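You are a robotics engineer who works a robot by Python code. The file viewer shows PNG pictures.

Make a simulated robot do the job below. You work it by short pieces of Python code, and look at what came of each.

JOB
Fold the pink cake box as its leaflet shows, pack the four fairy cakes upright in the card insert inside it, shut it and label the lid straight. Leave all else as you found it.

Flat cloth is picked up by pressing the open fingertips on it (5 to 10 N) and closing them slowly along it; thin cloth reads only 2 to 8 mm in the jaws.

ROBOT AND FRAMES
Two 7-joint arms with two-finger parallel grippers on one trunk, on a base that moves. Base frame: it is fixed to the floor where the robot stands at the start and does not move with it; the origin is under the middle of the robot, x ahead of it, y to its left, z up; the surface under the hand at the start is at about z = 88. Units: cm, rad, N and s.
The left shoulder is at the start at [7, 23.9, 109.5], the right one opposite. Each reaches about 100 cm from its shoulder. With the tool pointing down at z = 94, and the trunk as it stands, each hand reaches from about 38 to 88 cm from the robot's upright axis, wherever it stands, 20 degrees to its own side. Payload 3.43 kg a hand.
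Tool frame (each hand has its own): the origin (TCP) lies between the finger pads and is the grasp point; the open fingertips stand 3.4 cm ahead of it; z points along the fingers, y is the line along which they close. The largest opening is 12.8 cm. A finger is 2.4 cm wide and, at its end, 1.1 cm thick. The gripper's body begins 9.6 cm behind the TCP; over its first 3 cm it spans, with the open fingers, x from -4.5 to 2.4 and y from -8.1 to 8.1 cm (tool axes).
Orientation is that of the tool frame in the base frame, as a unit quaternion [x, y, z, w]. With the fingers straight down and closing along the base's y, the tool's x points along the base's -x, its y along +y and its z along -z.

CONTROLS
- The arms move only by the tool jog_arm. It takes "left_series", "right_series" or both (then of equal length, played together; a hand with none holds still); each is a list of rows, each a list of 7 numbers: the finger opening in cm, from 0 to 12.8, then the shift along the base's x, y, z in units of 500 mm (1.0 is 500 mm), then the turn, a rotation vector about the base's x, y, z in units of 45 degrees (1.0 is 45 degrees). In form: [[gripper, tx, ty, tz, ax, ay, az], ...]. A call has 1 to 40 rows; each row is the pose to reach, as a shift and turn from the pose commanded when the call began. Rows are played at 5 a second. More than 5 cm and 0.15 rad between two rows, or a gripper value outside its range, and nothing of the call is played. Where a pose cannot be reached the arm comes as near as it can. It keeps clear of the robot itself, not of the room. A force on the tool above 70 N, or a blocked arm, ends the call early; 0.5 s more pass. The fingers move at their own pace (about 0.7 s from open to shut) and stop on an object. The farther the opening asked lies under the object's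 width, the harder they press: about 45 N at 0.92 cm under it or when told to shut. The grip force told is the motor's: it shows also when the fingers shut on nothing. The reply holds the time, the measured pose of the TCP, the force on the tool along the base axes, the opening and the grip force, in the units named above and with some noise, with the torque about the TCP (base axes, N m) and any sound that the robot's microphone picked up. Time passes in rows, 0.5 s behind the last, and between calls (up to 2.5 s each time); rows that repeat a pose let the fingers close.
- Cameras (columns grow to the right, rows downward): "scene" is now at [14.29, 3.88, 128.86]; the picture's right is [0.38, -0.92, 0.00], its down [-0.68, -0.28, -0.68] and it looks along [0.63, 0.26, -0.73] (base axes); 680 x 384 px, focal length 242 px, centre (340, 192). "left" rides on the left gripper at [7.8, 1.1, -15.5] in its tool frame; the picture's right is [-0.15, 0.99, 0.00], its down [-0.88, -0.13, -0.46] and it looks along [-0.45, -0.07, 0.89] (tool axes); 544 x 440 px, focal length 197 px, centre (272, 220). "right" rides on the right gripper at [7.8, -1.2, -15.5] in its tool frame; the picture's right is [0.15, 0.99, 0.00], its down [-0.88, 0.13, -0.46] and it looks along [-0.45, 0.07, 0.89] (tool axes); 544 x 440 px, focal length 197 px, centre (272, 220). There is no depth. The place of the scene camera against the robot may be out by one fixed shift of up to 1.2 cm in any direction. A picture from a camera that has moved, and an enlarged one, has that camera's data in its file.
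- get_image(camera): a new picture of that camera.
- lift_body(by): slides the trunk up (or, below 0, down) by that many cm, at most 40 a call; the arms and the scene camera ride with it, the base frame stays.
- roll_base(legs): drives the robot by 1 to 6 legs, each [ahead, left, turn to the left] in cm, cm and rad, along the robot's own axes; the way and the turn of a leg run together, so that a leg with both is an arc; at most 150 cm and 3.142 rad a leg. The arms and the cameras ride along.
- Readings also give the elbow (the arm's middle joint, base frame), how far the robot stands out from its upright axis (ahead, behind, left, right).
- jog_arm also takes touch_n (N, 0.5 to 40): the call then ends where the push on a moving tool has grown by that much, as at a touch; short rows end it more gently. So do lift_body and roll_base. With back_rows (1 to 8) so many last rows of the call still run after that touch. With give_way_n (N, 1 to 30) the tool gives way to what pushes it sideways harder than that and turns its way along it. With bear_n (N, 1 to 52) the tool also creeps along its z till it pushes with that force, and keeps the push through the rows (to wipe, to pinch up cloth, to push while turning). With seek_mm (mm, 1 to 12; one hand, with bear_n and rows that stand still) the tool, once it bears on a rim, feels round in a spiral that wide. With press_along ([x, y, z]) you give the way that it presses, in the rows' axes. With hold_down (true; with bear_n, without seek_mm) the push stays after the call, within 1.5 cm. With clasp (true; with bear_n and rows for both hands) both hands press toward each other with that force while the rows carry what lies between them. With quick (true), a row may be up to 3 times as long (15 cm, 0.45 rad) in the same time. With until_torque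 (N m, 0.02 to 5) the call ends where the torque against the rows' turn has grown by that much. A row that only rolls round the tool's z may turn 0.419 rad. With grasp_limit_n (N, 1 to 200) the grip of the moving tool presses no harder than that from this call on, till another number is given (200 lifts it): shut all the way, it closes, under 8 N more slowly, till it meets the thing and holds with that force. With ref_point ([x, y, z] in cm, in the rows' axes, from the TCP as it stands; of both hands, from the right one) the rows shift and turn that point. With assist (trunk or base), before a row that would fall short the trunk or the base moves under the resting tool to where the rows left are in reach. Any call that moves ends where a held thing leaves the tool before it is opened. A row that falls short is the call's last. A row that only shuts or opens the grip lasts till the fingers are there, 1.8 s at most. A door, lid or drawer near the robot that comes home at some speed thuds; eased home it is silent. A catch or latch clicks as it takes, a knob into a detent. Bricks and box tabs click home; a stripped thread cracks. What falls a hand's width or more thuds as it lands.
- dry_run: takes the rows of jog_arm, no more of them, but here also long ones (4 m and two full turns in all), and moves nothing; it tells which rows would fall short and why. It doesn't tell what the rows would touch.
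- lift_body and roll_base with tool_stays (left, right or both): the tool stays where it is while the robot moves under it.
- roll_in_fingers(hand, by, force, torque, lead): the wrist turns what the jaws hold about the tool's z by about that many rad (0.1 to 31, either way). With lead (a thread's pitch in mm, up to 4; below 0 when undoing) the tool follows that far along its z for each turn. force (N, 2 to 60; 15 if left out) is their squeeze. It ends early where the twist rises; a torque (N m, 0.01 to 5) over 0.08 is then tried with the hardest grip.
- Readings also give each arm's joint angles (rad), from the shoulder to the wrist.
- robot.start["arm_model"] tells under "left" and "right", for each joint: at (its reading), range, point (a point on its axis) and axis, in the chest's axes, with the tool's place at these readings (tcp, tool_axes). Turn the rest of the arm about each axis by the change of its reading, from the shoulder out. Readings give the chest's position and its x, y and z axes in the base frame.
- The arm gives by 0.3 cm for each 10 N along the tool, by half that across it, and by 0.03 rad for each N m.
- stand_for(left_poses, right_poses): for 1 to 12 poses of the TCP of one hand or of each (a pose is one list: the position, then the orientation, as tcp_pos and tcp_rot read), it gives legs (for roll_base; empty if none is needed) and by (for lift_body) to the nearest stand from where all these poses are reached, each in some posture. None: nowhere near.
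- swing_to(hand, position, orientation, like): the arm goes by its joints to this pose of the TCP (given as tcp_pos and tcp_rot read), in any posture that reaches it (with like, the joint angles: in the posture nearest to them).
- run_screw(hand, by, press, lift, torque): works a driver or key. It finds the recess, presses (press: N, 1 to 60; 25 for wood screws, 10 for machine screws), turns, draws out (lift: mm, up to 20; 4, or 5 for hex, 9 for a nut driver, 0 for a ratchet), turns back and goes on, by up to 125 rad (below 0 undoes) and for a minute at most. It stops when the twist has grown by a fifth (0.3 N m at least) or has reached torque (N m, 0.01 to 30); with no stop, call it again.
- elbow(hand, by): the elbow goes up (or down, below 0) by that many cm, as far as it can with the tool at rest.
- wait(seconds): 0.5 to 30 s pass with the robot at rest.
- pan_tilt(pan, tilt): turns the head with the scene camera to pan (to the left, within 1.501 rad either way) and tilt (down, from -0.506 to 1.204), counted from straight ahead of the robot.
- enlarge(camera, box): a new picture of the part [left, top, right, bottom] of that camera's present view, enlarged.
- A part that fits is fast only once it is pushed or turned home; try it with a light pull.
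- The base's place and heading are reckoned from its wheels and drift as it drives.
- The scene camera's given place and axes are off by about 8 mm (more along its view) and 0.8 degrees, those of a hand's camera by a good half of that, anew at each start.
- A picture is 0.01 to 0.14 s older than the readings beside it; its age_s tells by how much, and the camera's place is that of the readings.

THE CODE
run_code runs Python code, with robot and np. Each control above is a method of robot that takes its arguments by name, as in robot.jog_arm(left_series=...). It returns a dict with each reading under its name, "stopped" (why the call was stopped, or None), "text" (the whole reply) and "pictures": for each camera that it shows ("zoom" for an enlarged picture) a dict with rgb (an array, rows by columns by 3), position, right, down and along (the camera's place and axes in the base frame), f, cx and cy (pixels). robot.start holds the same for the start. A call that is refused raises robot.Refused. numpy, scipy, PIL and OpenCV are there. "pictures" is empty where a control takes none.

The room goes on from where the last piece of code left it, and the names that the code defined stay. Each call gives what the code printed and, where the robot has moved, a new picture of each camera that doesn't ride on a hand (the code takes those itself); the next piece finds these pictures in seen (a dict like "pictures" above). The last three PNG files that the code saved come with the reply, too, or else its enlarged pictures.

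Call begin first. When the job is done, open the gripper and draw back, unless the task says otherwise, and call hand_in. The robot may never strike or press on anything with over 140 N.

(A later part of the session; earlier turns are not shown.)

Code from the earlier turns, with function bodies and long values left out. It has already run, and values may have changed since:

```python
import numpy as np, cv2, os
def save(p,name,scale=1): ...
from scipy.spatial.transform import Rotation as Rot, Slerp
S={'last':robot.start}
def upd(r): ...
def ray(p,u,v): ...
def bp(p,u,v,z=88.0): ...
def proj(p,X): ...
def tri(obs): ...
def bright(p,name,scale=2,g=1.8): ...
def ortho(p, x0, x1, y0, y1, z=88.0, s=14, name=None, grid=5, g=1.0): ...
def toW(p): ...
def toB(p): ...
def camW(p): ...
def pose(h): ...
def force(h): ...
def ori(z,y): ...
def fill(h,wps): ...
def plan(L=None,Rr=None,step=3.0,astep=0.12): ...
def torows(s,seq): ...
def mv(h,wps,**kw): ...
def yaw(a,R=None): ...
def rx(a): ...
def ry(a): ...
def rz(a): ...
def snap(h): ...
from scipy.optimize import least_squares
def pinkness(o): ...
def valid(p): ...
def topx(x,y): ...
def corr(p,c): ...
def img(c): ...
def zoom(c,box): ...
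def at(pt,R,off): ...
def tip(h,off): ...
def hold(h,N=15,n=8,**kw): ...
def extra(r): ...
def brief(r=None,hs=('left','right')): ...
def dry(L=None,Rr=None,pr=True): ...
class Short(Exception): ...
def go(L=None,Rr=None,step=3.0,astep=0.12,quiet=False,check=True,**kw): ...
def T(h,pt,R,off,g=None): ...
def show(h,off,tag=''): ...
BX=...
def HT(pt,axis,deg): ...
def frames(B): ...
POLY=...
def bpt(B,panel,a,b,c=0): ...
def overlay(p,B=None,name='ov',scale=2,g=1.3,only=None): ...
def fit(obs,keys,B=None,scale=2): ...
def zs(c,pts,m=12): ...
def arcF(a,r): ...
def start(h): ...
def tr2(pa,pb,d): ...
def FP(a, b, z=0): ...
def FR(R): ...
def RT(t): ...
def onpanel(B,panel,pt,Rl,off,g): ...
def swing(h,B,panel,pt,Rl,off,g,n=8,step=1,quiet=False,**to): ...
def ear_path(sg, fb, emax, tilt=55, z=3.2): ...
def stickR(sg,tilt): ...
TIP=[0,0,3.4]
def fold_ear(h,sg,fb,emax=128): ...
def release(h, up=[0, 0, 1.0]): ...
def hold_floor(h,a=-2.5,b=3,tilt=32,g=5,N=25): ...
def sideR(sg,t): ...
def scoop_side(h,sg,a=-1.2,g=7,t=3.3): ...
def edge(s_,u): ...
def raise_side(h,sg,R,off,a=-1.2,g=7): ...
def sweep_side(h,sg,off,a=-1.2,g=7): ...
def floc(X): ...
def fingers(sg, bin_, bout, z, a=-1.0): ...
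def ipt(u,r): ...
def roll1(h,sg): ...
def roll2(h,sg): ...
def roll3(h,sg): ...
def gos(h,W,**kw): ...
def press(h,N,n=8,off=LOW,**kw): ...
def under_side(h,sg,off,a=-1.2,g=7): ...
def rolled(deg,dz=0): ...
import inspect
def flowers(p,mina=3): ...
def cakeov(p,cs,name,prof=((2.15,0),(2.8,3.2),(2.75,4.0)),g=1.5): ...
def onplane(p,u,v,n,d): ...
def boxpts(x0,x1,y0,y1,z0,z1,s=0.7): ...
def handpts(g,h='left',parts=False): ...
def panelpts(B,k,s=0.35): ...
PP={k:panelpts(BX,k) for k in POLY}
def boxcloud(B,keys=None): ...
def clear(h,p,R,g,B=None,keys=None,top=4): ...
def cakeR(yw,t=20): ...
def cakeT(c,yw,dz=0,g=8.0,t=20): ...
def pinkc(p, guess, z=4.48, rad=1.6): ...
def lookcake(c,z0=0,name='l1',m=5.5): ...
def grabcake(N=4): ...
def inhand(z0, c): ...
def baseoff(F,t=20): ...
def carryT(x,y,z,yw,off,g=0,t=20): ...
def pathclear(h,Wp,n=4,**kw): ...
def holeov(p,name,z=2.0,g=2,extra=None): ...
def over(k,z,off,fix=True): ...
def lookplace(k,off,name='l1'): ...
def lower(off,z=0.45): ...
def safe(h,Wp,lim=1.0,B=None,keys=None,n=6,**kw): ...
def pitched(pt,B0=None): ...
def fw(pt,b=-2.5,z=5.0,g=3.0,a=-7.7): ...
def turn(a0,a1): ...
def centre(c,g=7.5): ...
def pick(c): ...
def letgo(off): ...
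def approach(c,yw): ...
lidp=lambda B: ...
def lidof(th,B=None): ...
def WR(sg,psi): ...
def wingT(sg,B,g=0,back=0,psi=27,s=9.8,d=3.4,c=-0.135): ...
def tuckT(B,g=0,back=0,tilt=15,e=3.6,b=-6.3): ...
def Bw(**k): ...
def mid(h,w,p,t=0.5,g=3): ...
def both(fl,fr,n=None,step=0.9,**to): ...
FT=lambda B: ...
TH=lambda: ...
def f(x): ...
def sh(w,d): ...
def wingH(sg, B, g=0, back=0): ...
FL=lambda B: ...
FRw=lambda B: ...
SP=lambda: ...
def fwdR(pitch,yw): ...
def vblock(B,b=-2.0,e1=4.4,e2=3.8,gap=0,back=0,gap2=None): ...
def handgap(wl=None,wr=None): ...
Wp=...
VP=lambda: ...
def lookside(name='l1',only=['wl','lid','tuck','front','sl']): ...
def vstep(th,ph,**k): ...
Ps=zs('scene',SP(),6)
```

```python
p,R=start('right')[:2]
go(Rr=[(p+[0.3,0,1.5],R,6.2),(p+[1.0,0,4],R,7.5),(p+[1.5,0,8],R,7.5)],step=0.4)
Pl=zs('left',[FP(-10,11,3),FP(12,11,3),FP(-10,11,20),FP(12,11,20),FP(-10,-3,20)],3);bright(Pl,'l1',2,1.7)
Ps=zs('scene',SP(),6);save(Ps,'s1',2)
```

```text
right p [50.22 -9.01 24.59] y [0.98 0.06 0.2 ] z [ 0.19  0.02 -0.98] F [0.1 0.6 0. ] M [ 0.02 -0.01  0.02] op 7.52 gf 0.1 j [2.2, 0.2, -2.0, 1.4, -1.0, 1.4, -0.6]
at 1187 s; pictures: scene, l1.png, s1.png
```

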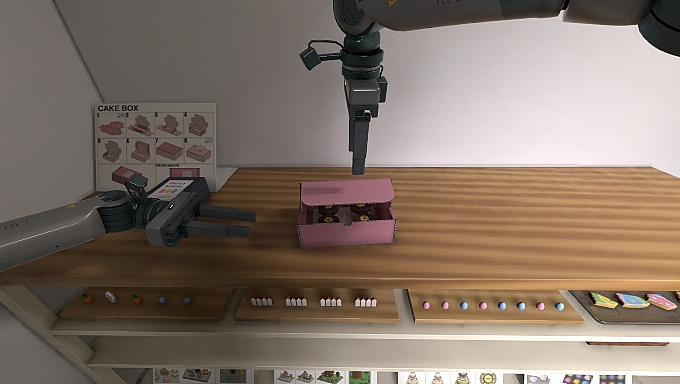

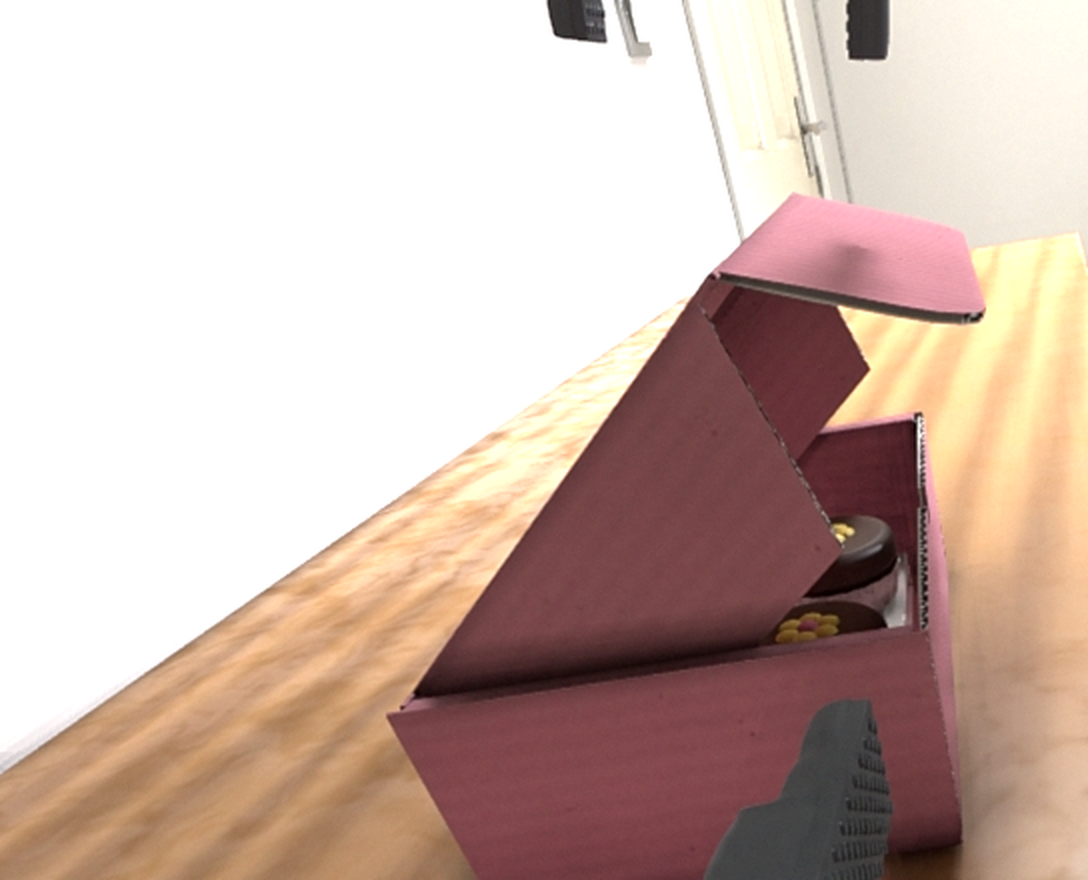

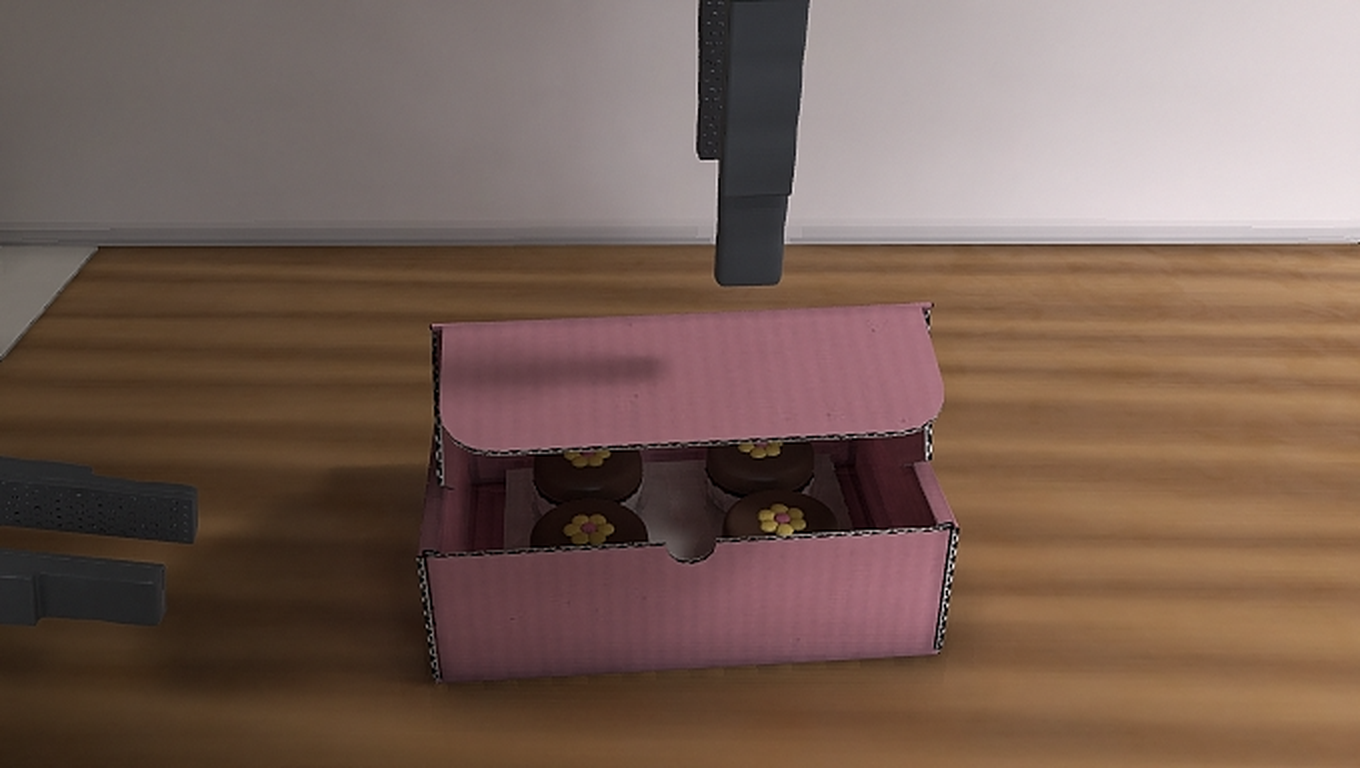

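```python
obs=[(Ps,('front',-14.9,11.25,0),(428,555)),(Ps,('front',-14.9,-11.25,0),(948,529)),(Ps,('front',-7.65,11.25,-0.2),(443,682)),(Ps,('front',-7.65,-11.25,-0.2),(934,655)),(Ps,('lid',29.8,10.6,-0.2),(431,325)),(Ps,('lid',29.8,-10.6,-0.2),(933,304)),
(Pl,('wl',27.1,16.85,-0.2),(840,548)),(Pl,('lid',29.8,10.6,-0.2),(714,272)),(Pl,('front',-14.9,-11.25,0),(917,413)),(Pl,('front',-14.9,11.25,0),(921,628)),(Pl,('tuck',36.45,7.8,-0.1),(981,316)),(Pl,('lid',14.95,10.6,-0.2),(414,694))]
fit(obs,['x','y','yaw','back','front','lid','tuck']);print(TH())
safe('left',[T('left',FP(-8,24,17),FR(rx(-50)*yaw(90)),TIP,0)],lim=3)
r=upd(robot.lift_body(by=14,tool_stays='both'));print(r['stopped'])
r=upd(robot.roll_base(legs=[[12,0,0]],tool_stays='both'));r=upd(robot.pan_tilt(pan=0,tilt=0.8));C={'left':None,'right':None};brief(r)
print(toW(r['chest position']),toW(r['left_elbow']),toW(r['right_elbow']))
Pl=zs('left',[FP(-10,13,0),FP(10,13,0),FP(-10,11,18),FP(10,-11,8),FP(-10,-11,18)],3);overlay(Pl,BX,'l1',g=1.5,only=['wl','lid','tuck','front','sl'])
Ps=zs('scene',SP(),6);overlay(Ps,BX,'s1',only=['lid','tuck','front'])
```

```text
{'x': 54.65, 'y': -6.68, 'yaw': 4.63, 'back': 91.34, 'front': 90.48, 'lid': 50.84, 'tuck': 57.82} res [ 2. -1.  0. -2.  2.  0. -1. -0. -1. -2.  2. -2. 10. -2. -7.  3.  2.  1.
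  0.  1.  5.  1. -6. -3.]
37.82056361991467
clear [(7.7, 'body', 'disp')]
left p [44.63 19.14 19.02] y [-1.   -0.09 -0.  ] z [ 0.07 -0.76 -0.64] F [-0.1  0.3 -0.2] M [ 0.02 -0.06  0.  ] op 0.45 gf 0.1 j [2.0, 1.1, -1.8, 1.7, -0.7, 1.1, -1.0]
None
left p [44.67 19.07 19.14] y [-1.   -0.08 -0.  ] z [ 0.06 -0.76 -0.64] F [-0.6  0.5  0.1] M [-0.01  0.03  0.04] op 0.01 gf 22.3 j [1.8, 1.3, -1.8, 2.1, -0.9, 0.9, -1.0]
right p [50.32 -8.89 24.47] y [0.98 0.06 0.2 ] z [ 0.2   0.01 -0.98] F [-0.8 -0.2  0.5] M [ 0.    0.   -0.01] op 7.52 gf 0.1 j [2.3, 0.3, -2.1, 2.0, -1.2, 1.1, -0.2]
[-3.61400386 -6.47445566 36.09      ] [16.5625043  58.18012591 37.42      ] [ 36.88585793 -39.11881497  61.44      ]
at 1195 s; pictures: scene, l1.png, s1.png
```

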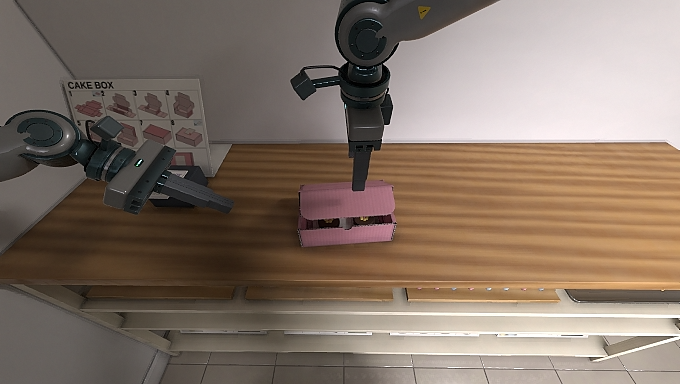

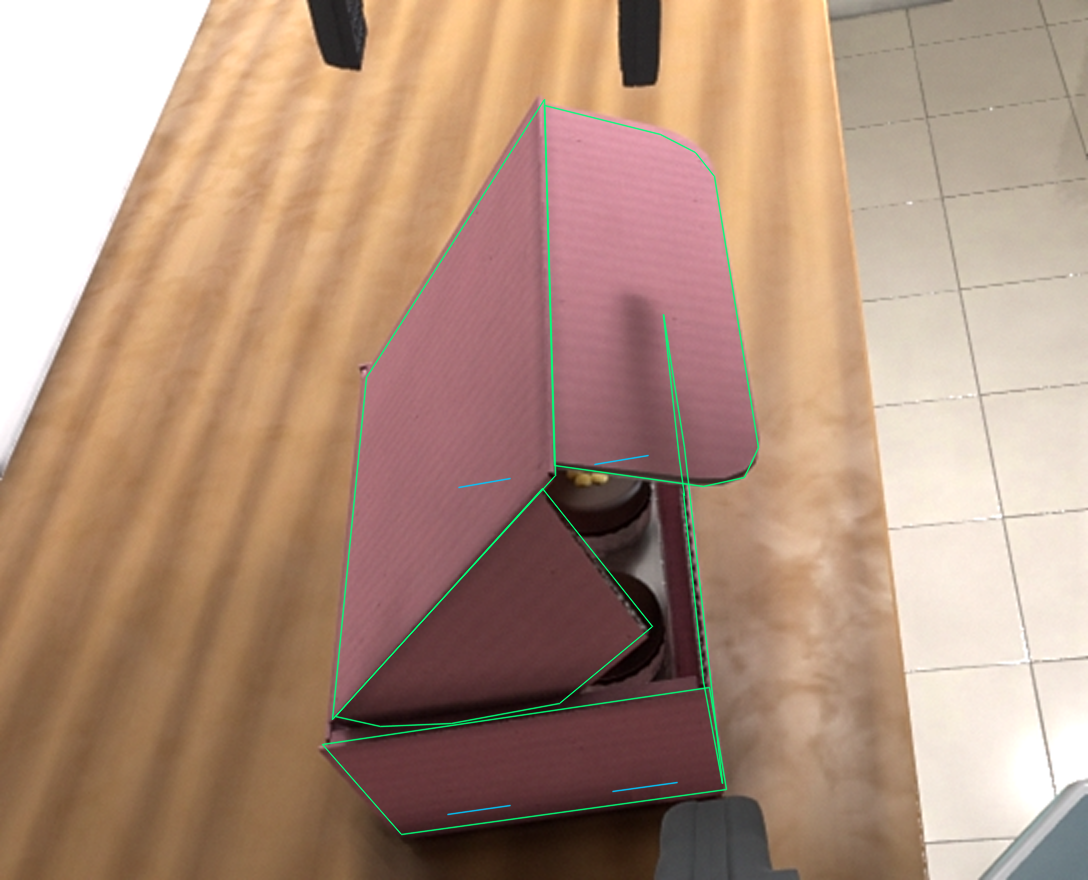

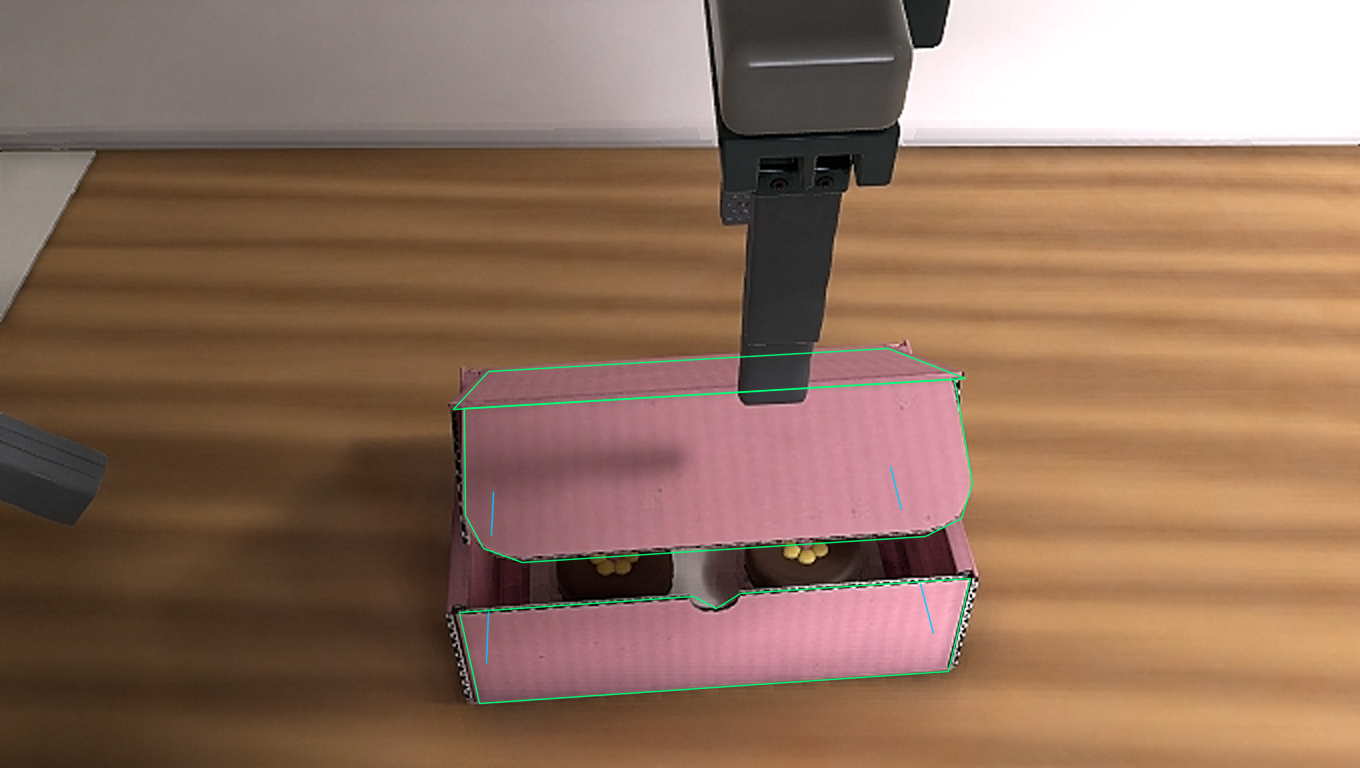

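```python
Rbk=FR(ry(12)*rx(-45)*yaw(90))
bs=lambda a,b=-1.0,z=5.6:T('left',FP(a,b,z),Rbk,TIP,0)
Wp=[T('left',FP(4,22,18),Rbk,TIP,0),bs(12,10,14),bs(10.5),bs(9.1)]
for w in Wp: print(clear('left',*w,top=2),handgap(wl=w,wr=vblock(BX)),handgap(wl=w))
if min(handgap(wl=w) for w in Wp)<2.5: raise RuntimeError('hands')
safe('left',Wp[:3],lim=1.2,step=2)
go(L=[bs(9.0)],step=0.25,touch_n=2)
safe('right',[vblock(BX,b=-1.5,gap=0.4,back=1.5)],lim=0.8,step=1.5)
go(Rr=[vblock(BX,b=-1.5,gap=0.2)],step=0.4,touch_n=2.5)
bright(zs('left',[FP(6,-6,2),FP(12,-6,2),FP(6,6,9),FP(12,6,9)],6),'l1',2,1.5)
Ps=zs('scene',SP(),6);overlay(Ps,BX,'s1',only=['lid','tuck','front'])
overlay(img('right'),BX,'r1',g=1.4,only=['lid','tuck','front'])
```

```text
[(12.5, 'f+', 'lid'), (12.5, 'f+', 'wl')] 18.7 22.1
[(6.6, 'f+', 'lid'), (6.6, 'f+', 'sl')] 12.7 15.8
[(1.7, 'f+', 'back'), (1.9, 'f+', 'lid')] 6.9 9.2
[(0.4, 'f+', 'back'), (0.7, 'f+', 'lid')] 5.8 8.7
clear [(11.6, 'f+', 'lid'), (5.4, 'f+', 'lid'), (0.1, 'f+', 'back')]
Traceback (most recent call last):
  File "code153", line 6, in <module>
    safe('left',Wp[:3],lim=1.2,step=2)
    ~~~~^^^^^^^^^^^^^^^^^^^^^^^^^^^^^^
  File "code107", line 11, in safe
    if c<lim: raise RuntimeError('path not clear: %.1f'%c)
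              ^^^^^^^^^^^^^^^^^^^^^^^^^^^^^^^^^^^^^^^^^^^^
RuntimeError: path not clear: 0.1
at 1195 s; pictures: none, as the robot has not moved
```

```python
def pathclear(h,Wp,n=4,**kw):
    p0,R0=start(h)[:2];g0=S['last'][h+'_opening'];res=[]
    for p1,R1,g in Wp:
        sl=Slerp([0,1],Rot.concatenate([R0,R1]))
        res.append(min(clear(h,p0+(np.array(p1)-p0)*t,sl(t),g0+(g-g0)*t,top=1,**kw)[0] for t in np.linspace(0,1,n+1)[1:]))
        p0,R0,g0=np.array(p1,float),R1,g
    print('clear',res);return min(r_[0] for r_ in res)
safe('left',Wp[:3],lim=1.2,step=2)
go(L=[bs(9.0)],step=0.25,touch_n=2)
safe('right',[vblock(BX,b=-1.5,gap=0.4,back=1.5)],lim=0.8,step=1.5)
go(Rr=[vblock(BX,b=-1.5,gap=0.2)],step=0.4,touch_n=2.5)
bright(zs('left',[FP(6,-6,2),FP(12,-6,2),FP(6,6,9),FP(12,6,9)],6),'l1',2,1.5)
Ps=zs('scene',SP(),6);overlay(Ps,BX,'s1',only=['lid','tuck','front'])
overlay(img('right'),BX,'r1',g=1.4,only=['lid','tuck','front'])
```

```text
clear [(11.9, 'f+', 'lid'), (6.6, 'f+', 'lid'), (1.7, 'f+', 'back')]
left p [65.63 -4.17  7.81] y [-0.97 -0.08  0.21] z [-0.09 -0.72 -0.69] F [-0.1  0.1 -0.8] M [ 0.01 -0.01  0.03] op 0.01 gf 22.3 j [1.6, 0.5, -1.9, 1.3, -0.7, 0.9, -1.0]
left p [64.1  -4.41  8.01] y [-0.97 -0.08  0.21] z [-0.09 -0.72 -0.69] F [ 1.   0.6 -0.8] M [0.02 0.01 0.01] op 0.01 gf 22.8 j [1.6, 0.5, -1.9, 1.4, -0.7, 0.8, -1.0]
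clear [(2.0, 'f+', 'lid')]
right p [51.44 -8.39 20.04] y [ 0.98  0.08 -0.19] z [-0.19 -0.01 -0.98] F [-0.5  0.1  0.7] M [-0.01 -0.04  0.  ] op 7.84 gf 0.0 j [2.0, 0.2, -2.0, 1.6, -0.9, 1.3, -0.5]
right p [51.17 -8.46 18.31] y [ 0.98  0.08 -0.19] z [-0.19 -0.01 -0.98] F [ 0.5 -0.6 -0.3] M [-0.01  0.01  0.03] op 7.64 gf 0.0 j [2.0, 0.2, -2.0, 1.7, -1.0, 1.3, -0.5]
at 1206 s; pictures: scene, l1.png, s1.png, r1.png
```

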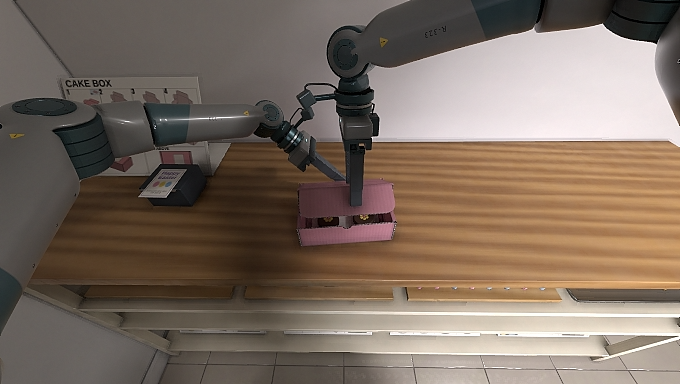

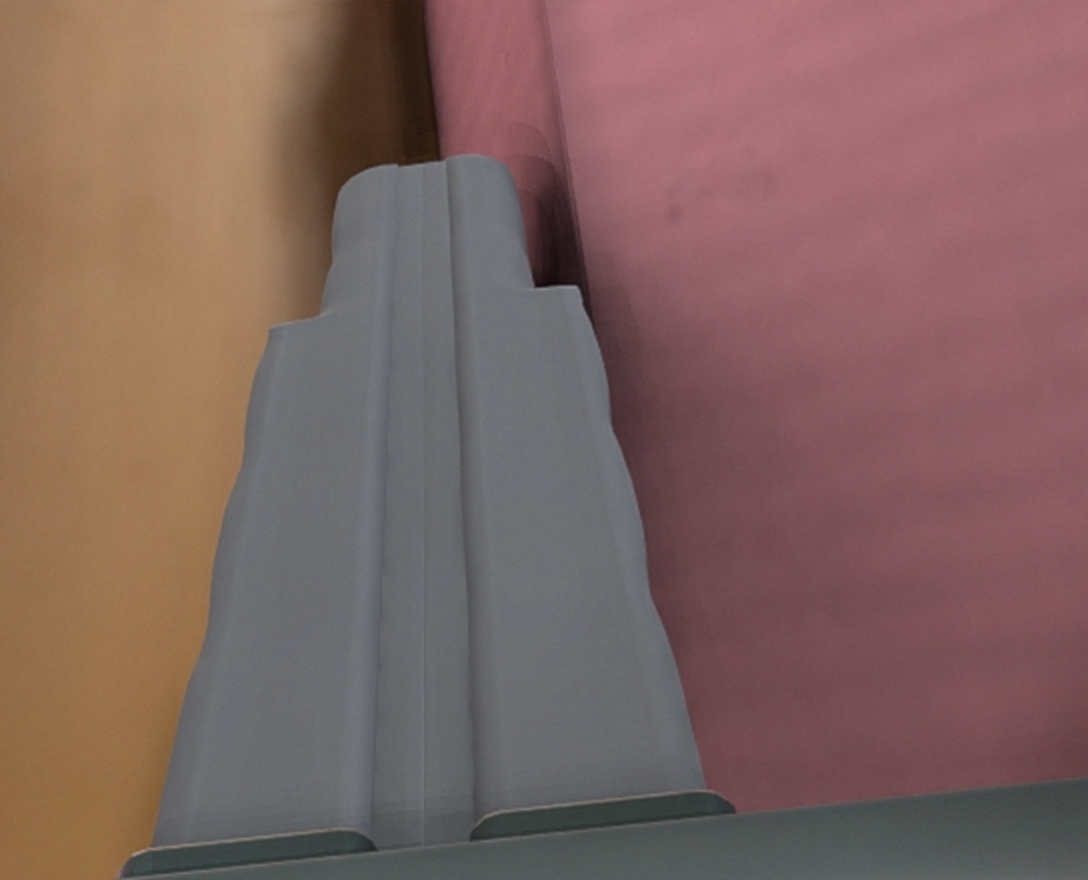

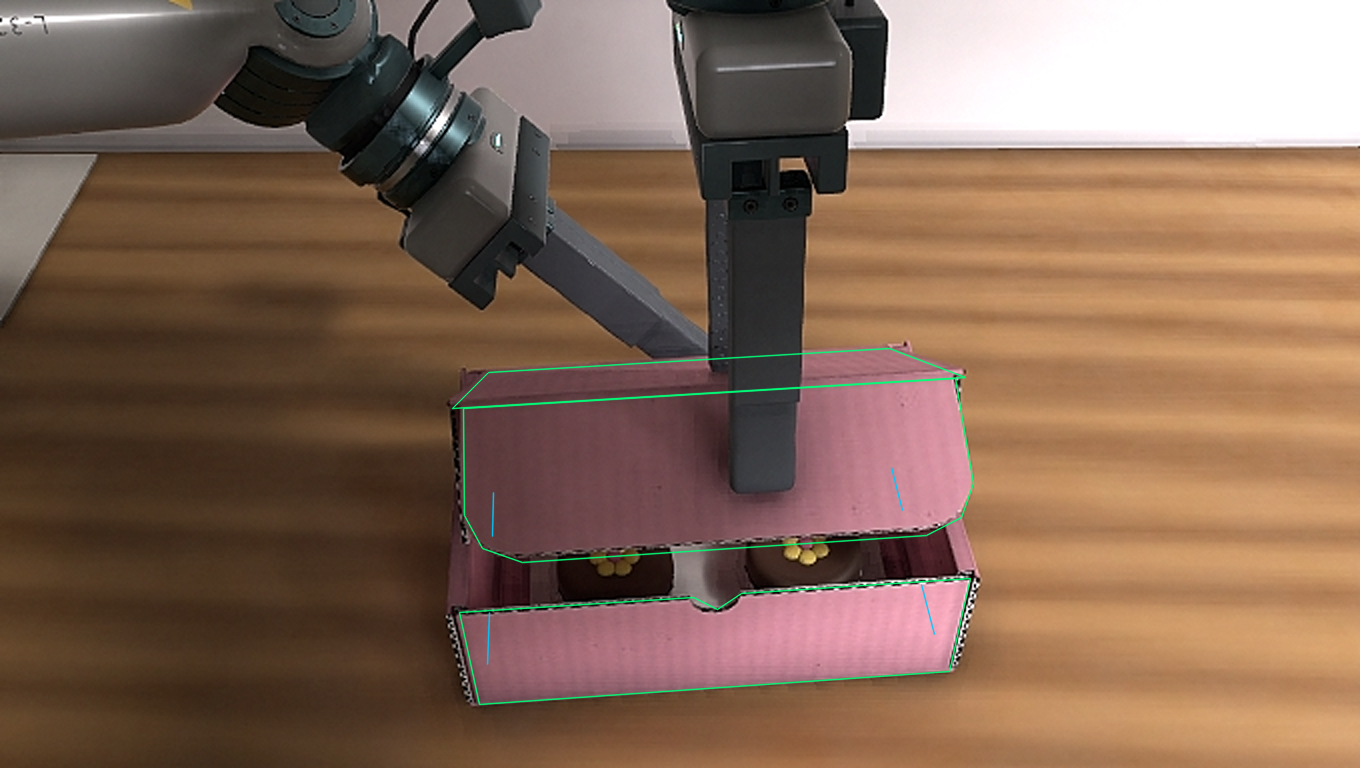

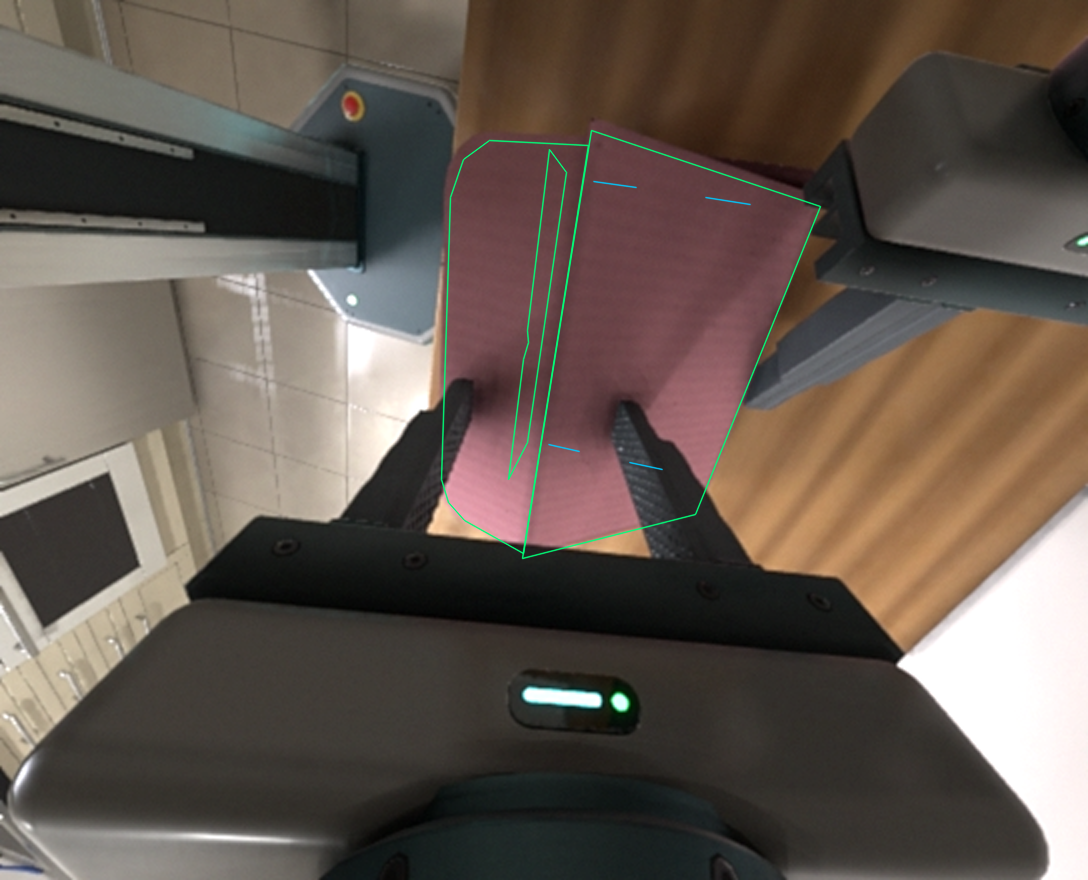

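```python
for th,ph in((36.5,70),(35.5,81),(35,90),(34.5,98)):
    vstep(th,ph,b=-1.5);print('  left F',np.round(force('left'),1))
Ps=zs('scene',SP(),6);overlay(Ps,BX,'s1',only=['lid','tuck','front'])
Pr=zs('right',[FP(-11,12,6),FP(-11,-4,6),FP(2,12,16),FP(2,-4,16)],8);overlay(Pr,BX,'r1',g=1.6,only=['lid','tuck','front'])
```

```text
right p [50.7  -8.48 17.47] y [ 0.99  0.08 -0.08] z [-0.08 -0.01 -1.  ] F [-1.1 -0.8  1.1] M [ 0.01  0.12 -0.04] op 7.03 gf 0.7 j [2.1, 0.2, -2.1, 1.8, -1.1, 1.2, -0.4]
  left F [ 0.5  0.2 -0.3]
right p [50.41 -8.57 17.15] y [1.   0.08 0.03] z [ 0.03  0.   -1.  ] F [-0.5 -0.3  1.4] M [-0.01  0.08  0.04] op 6.67 gf 1.0 j [2.1, 0.2, -2.1, 1.9, -1.2, 1.1, -0.3]
  left F [1.  0.7 0.9]
right p [50.31 -8.51 16.88] y [0.99 0.08 0.1 ] z [ 0.1   0.01 -0.99] F [-2.5  0.4  4.3] M [ 0.03  0.14 -0.05] op 6.3 gf 1.3 j [2.1, 0.2, -2.1, 1.9, -1.3, 1.0, -0.2]
  left F [ 1.7  0.7 -1. ]
right p [50.25 -8.71 16.51] y [0.98 0.08 0.17] z [ 0.16  0.01 -0.99] F [-3.5 -1.3  2. ] M [-0.06  0.19  0.05] op 5.8 gf 1.2 j [2.2, 0.2, -2.2, 2.0, -1.3, 1.0, -0.1]
  left F [2.5 1.1 0.4]
at 1209 s; pictures: scene, s1.png, r1.png
```

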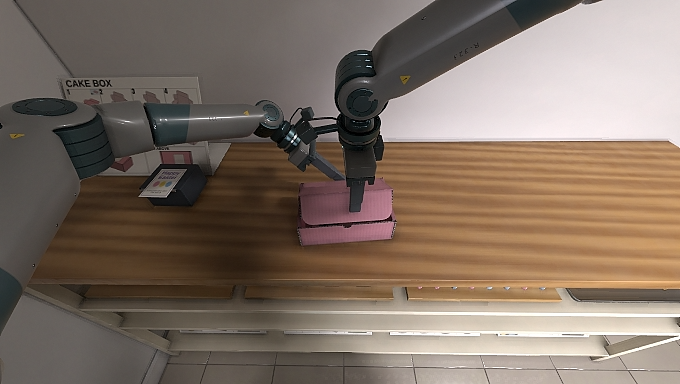

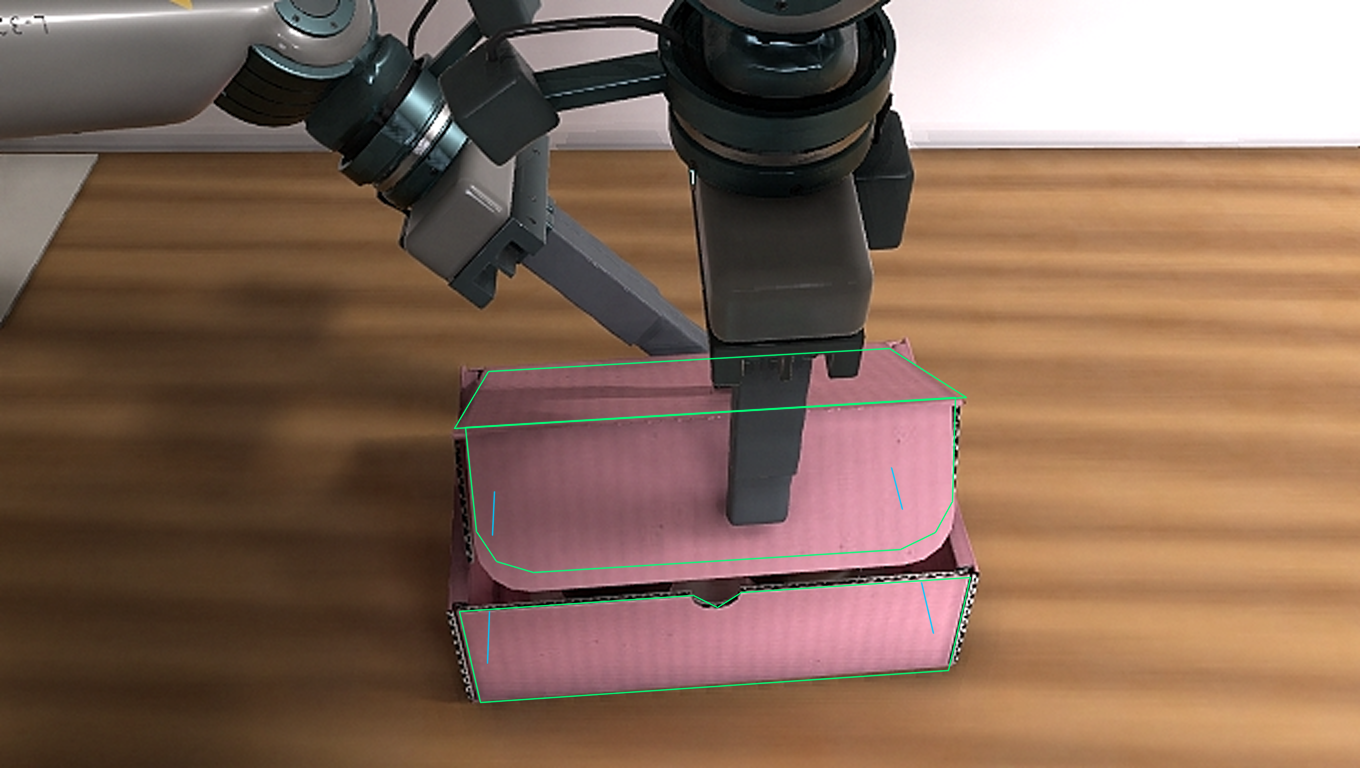

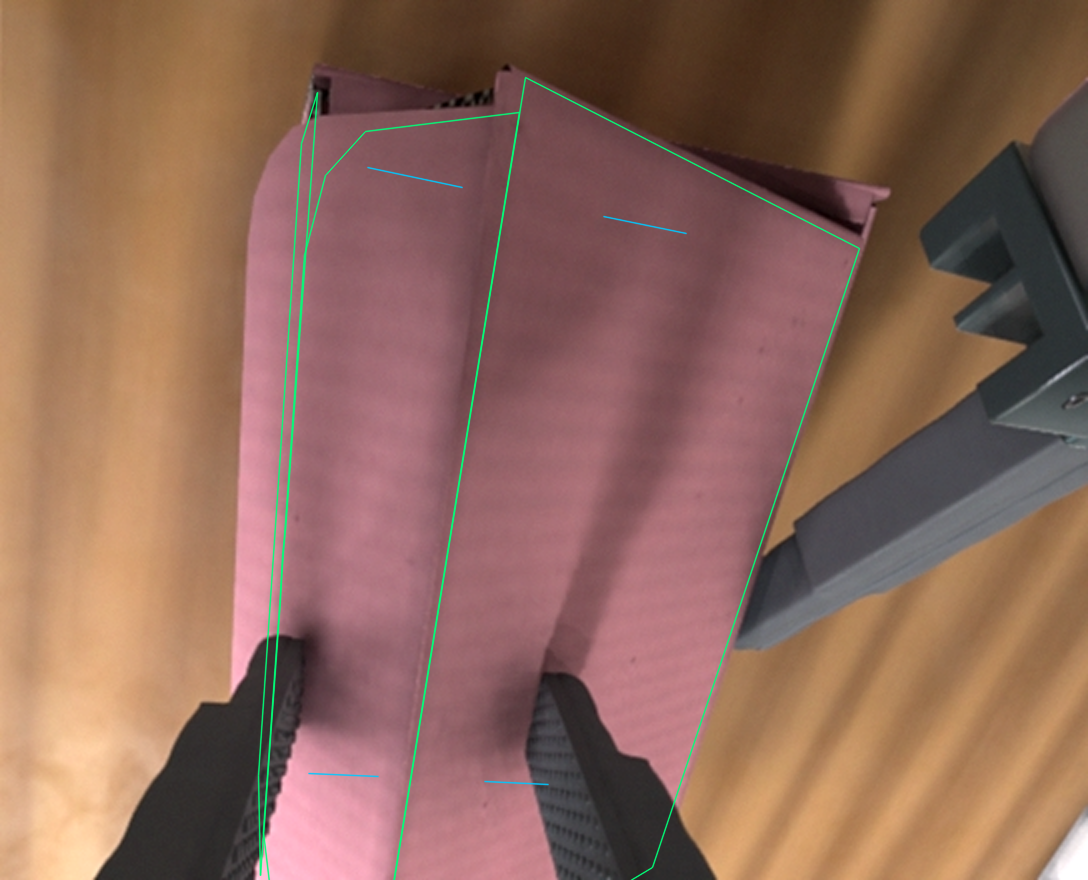

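```python
def fitlines(lines,pts,keys):
    def f(x):
        B=dict(BX,**dict(zip(keys,x)));out=[]
        for P_,q0,q1,uvs in lines:
            a,b=proj(P_,bpt(B,*q0))*2,proj(P_,bpt(B,*q1))*2;n=np.array([a[1]-b[1],b[0]-a[0]]);n/=np.linalg.norm(n)
            out+=[(np.array(u)-a)@n for u in uvs]
        for P_,q,uv in pts: out+=list(proj(P_,bpt(B,*q))*2-uv)
        return out
    s_=least_squares(f,[BX[k] for k in keys]);BX.update({k:float(v) for k,v in zip(keys,s_.x)})
    print({k:round(BX[k],2) for k in keys},'theta',round(TH(),1),np.round(s_.fun,0))
TE=(('tuck',36.45,-7,-0.2),('tuck',36.45,7,-0.2));FE=(('front',-14.9,-11,-0.13),('front',-14.9,11,-0.13))
fitlines([(Ps,*TE,[(560,589),(860,568)]),(Pr,*TE,[(248,260),(232,690)]),(Ps,*FE,[(500,605),(930,577)])],[(Ps,('lid',29.9,10.6,-0.2),(454,435)),(Ps,('lid',29.9,-10.6,-0.2),(962,402)),(Pr,('lid',29.9,10.6,-0.2),(503,70)),(Pr,('front',-14.9,11.25,-0.1),(320,90))],['x','yaw','lid','tuck'])
def contacts():
    p,R=pose('right');w=S['last']['right_opening'];F=frames(BX)
    a=np.linalg.inv(F['lid'])@np.r_[p+R.apply([0,w/2,3.4]),1];b=np.linalg.inv(F['tuck'])@np.r_[p+R.apply([0,-w/2,3.4]),1]
    print('e1 %.2f gap %.2f  e2 %.2f gap %.2f'%(29.8-a[0],-0.27-a[2],b[0]-29.8,-0.27-b[2]),'tuck tip',np.round(floc(bpt(BX,'tuck',36.45,0,-0.27)),2))
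contacts()
```

```text
{'x': 54.83, 'yaw': 4.97, 'lid': 56.63, 'tuck': 87.29} theta 32.0 [ 4.  4. -2.  0.  3.  1. -2.  2.  8.  1.  5.  0. -3.  5.]
e1 4.17 gap 0.21  e2 3.37 gap -0.26 tuck tip [-9.12  0.   10.14]
at 1209 s; pictures: none, as the robot has not moved
```

```python
for th in(32,28,25,22,18):
    print(th,[np.round(floc(bpt(Bw(th=th,tuck=ph),'tuck',36.45,0,-0.27))[[0,2]],2).tolist() for ph in(100,103,106,109)])
VK=dict(b=-1.5,e1=4.2,e2=3.4,gap=0.0,gap2=-0.25)
for th,ph in((32,95),(32,101),(32,106)):
    vstep(th,ph,**VK);print('  left F',np.round(force('left'),1))
Ps=zs('scene',SP(),6);overlay(Ps,BX,'s1',only=['lid','tuck','front'])
Pr=zs('right',[FP(-11,12,6),FP(-11,-4,6),FP(2,12,16),FP(2,-4,16)],8);overlay(Pr,BX,'r1',g=1.6,only=['lid','tuck','front'])
```

```text
32 [[-7.86, 9.37], [-7.53, 9.24], [-7.21, 9.12], [-6.87, 9.02]]
28 [[-7.94, 8.3], [-7.61, 8.19], [-7.28, 8.09], [-6.94, 8.01]]
25 [[-7.96, 7.49], [-7.63, 7.4], [-7.29, 7.32], [-6.94, 7.26]]
22 [[-7.94, 6.68], [-7.6, 6.61], [-7.25, 6.55], [-6.91, 6.5]]
18 [[-7.84, 5.61], [-7.49, 5.56], [-7.15, 5.52], [-6.8, 5.5]]
right p [50.2  -8.59 16.28] y [0.98 0.09 0.18] z [ 0.18  0.02 -0.98] F [-3.2 -0.4  2.1] M [-0.01  0.17 -0.02] op 5.44 gf 1.2 j [2.2, 0.2, -2.2, 2.0, -1.4, 0.9, -0.1]
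  left F [ 2.7  0.4 -0.1]
right p [50.13 -8.56 16.14] y [0.97 0.09 0.22] z [ 0.22  0.02 -0.97] F [-3.8  0.6  1.8] M [0.01 0.19 0.  ] op 5.14 gf 1.6 j [2.2, 0.2, -2.2, 2.0, -1.4, 0.9, 0.0]
  left F [ 3.6  0.7 -0.4]
right p [50.2  -8.63 15.99] y [0.96 0.09 0.25] z [ 0.25  0.02 -0.97] F [-3.8 -0.8  2.5] M [-0.03  0.21  0.02] op 4.89 gf 1.8 j [2.2, 0.2, -2.2, 2.0, -1.5, 0.9, 0.0]
  left F [ 3.8  0.9 -0.8]
at 1211 s; pictures: scene, s1.png, r1.png
```

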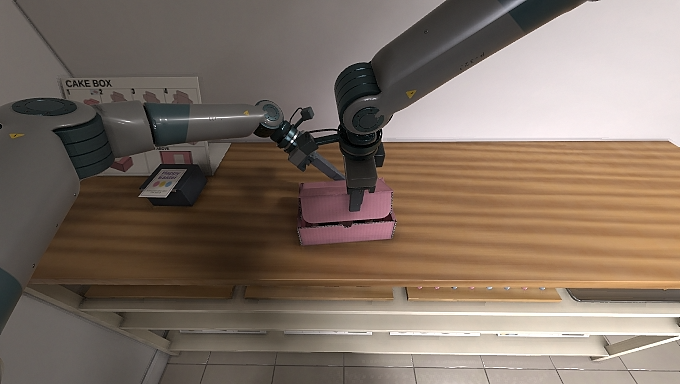

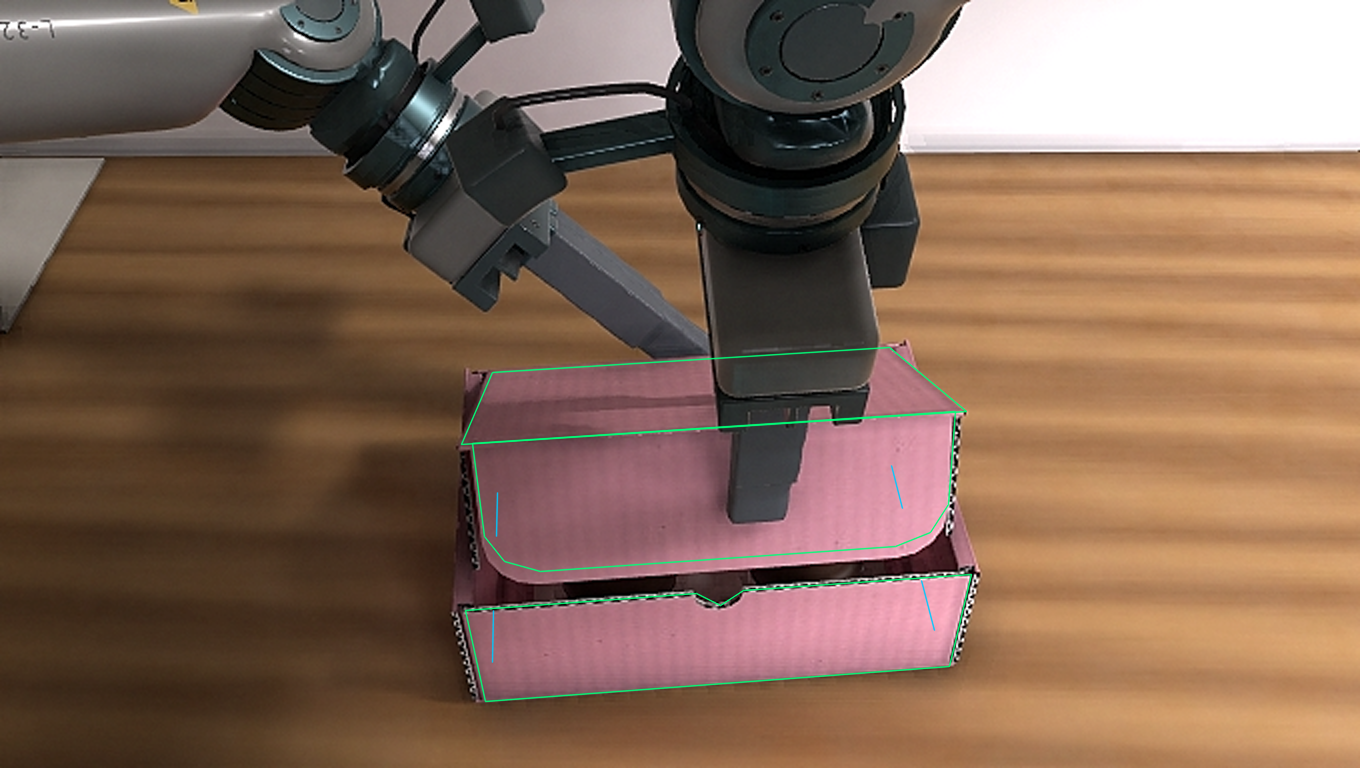

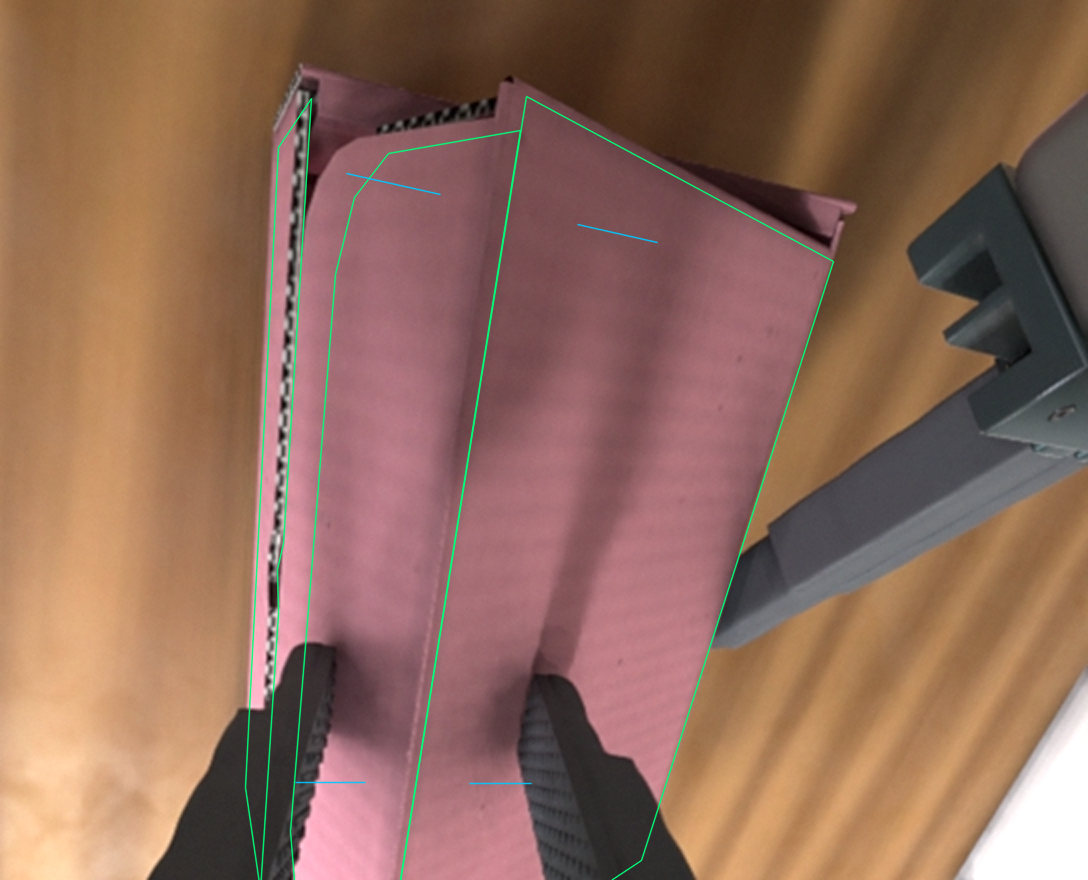

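```python
fitlines([(Ps,*TE,[(560,582),(860,560)]),(Pr,*TE,[(304,260),(285,560)]),(Ps,*FE,[(500,604),(930,575)])],[(Ps,('lid',29.9,10.6,-0.2),(461,446)),(Ps,('lid',29.9,-10.6,-0.2),(962,412)),(Pr,('lid',29.9,10.6,-0.2),(505,80)),(Pr,('front',-14.9,11.25,-0.1),(305,92))],['x','yaw','lid','tuck'])
contacts()
VK=dict(b=-1.5,e1=4.1,e2=3.3,gap=0.0,gap2=-0.45)
vstep(27.5,107,**VK);print('  left F',np.round(force('left'),1))
Ps=zs('scene',[FP(-9,-13,0),FP(-9,13,0),FP(0,13,16),FP(0,-13,16)],4);save(Ps,'s1',2)
Pr=zs('right',[FP(-11,12,6),FP(-11,-4,6),FP(-2,12,16),FP(-2,-4,16)],8);bright(Pr,'r1',2,1.6)
print(floc(Pr['position']))
```

```text
{'x': 54.8, 'yaw': 5.21, 'lid': 58.14, 'tuck': 102.23} theta 30.5 [ 3.  3. -1. -1.  7.  4. -3.  4.  8.  3.  5.  3. -1.  5.]
e1 4.17 gap 0.09  e2 3.17 gap -0.30 tuck tip [-7.66 -0.    8.88]
right p [49.44 -8.76 15.1 ] y [0.93 0.09 0.36] z [ 0.35  0.03 -0.93] F [-4.1 -0.   2.2] M [ 0.03  0.17 -0.02] op 4.53 gf 1.0 j [2.2, 0.2, -2.2, 2.1, -1.7, 0.9, 0.3]
  left F [3.7 0.9 0.6]
[-12.70768666   6.69054539  29.74667339]
at 1212 s; pictures: scene, s1.png, r1.png
```

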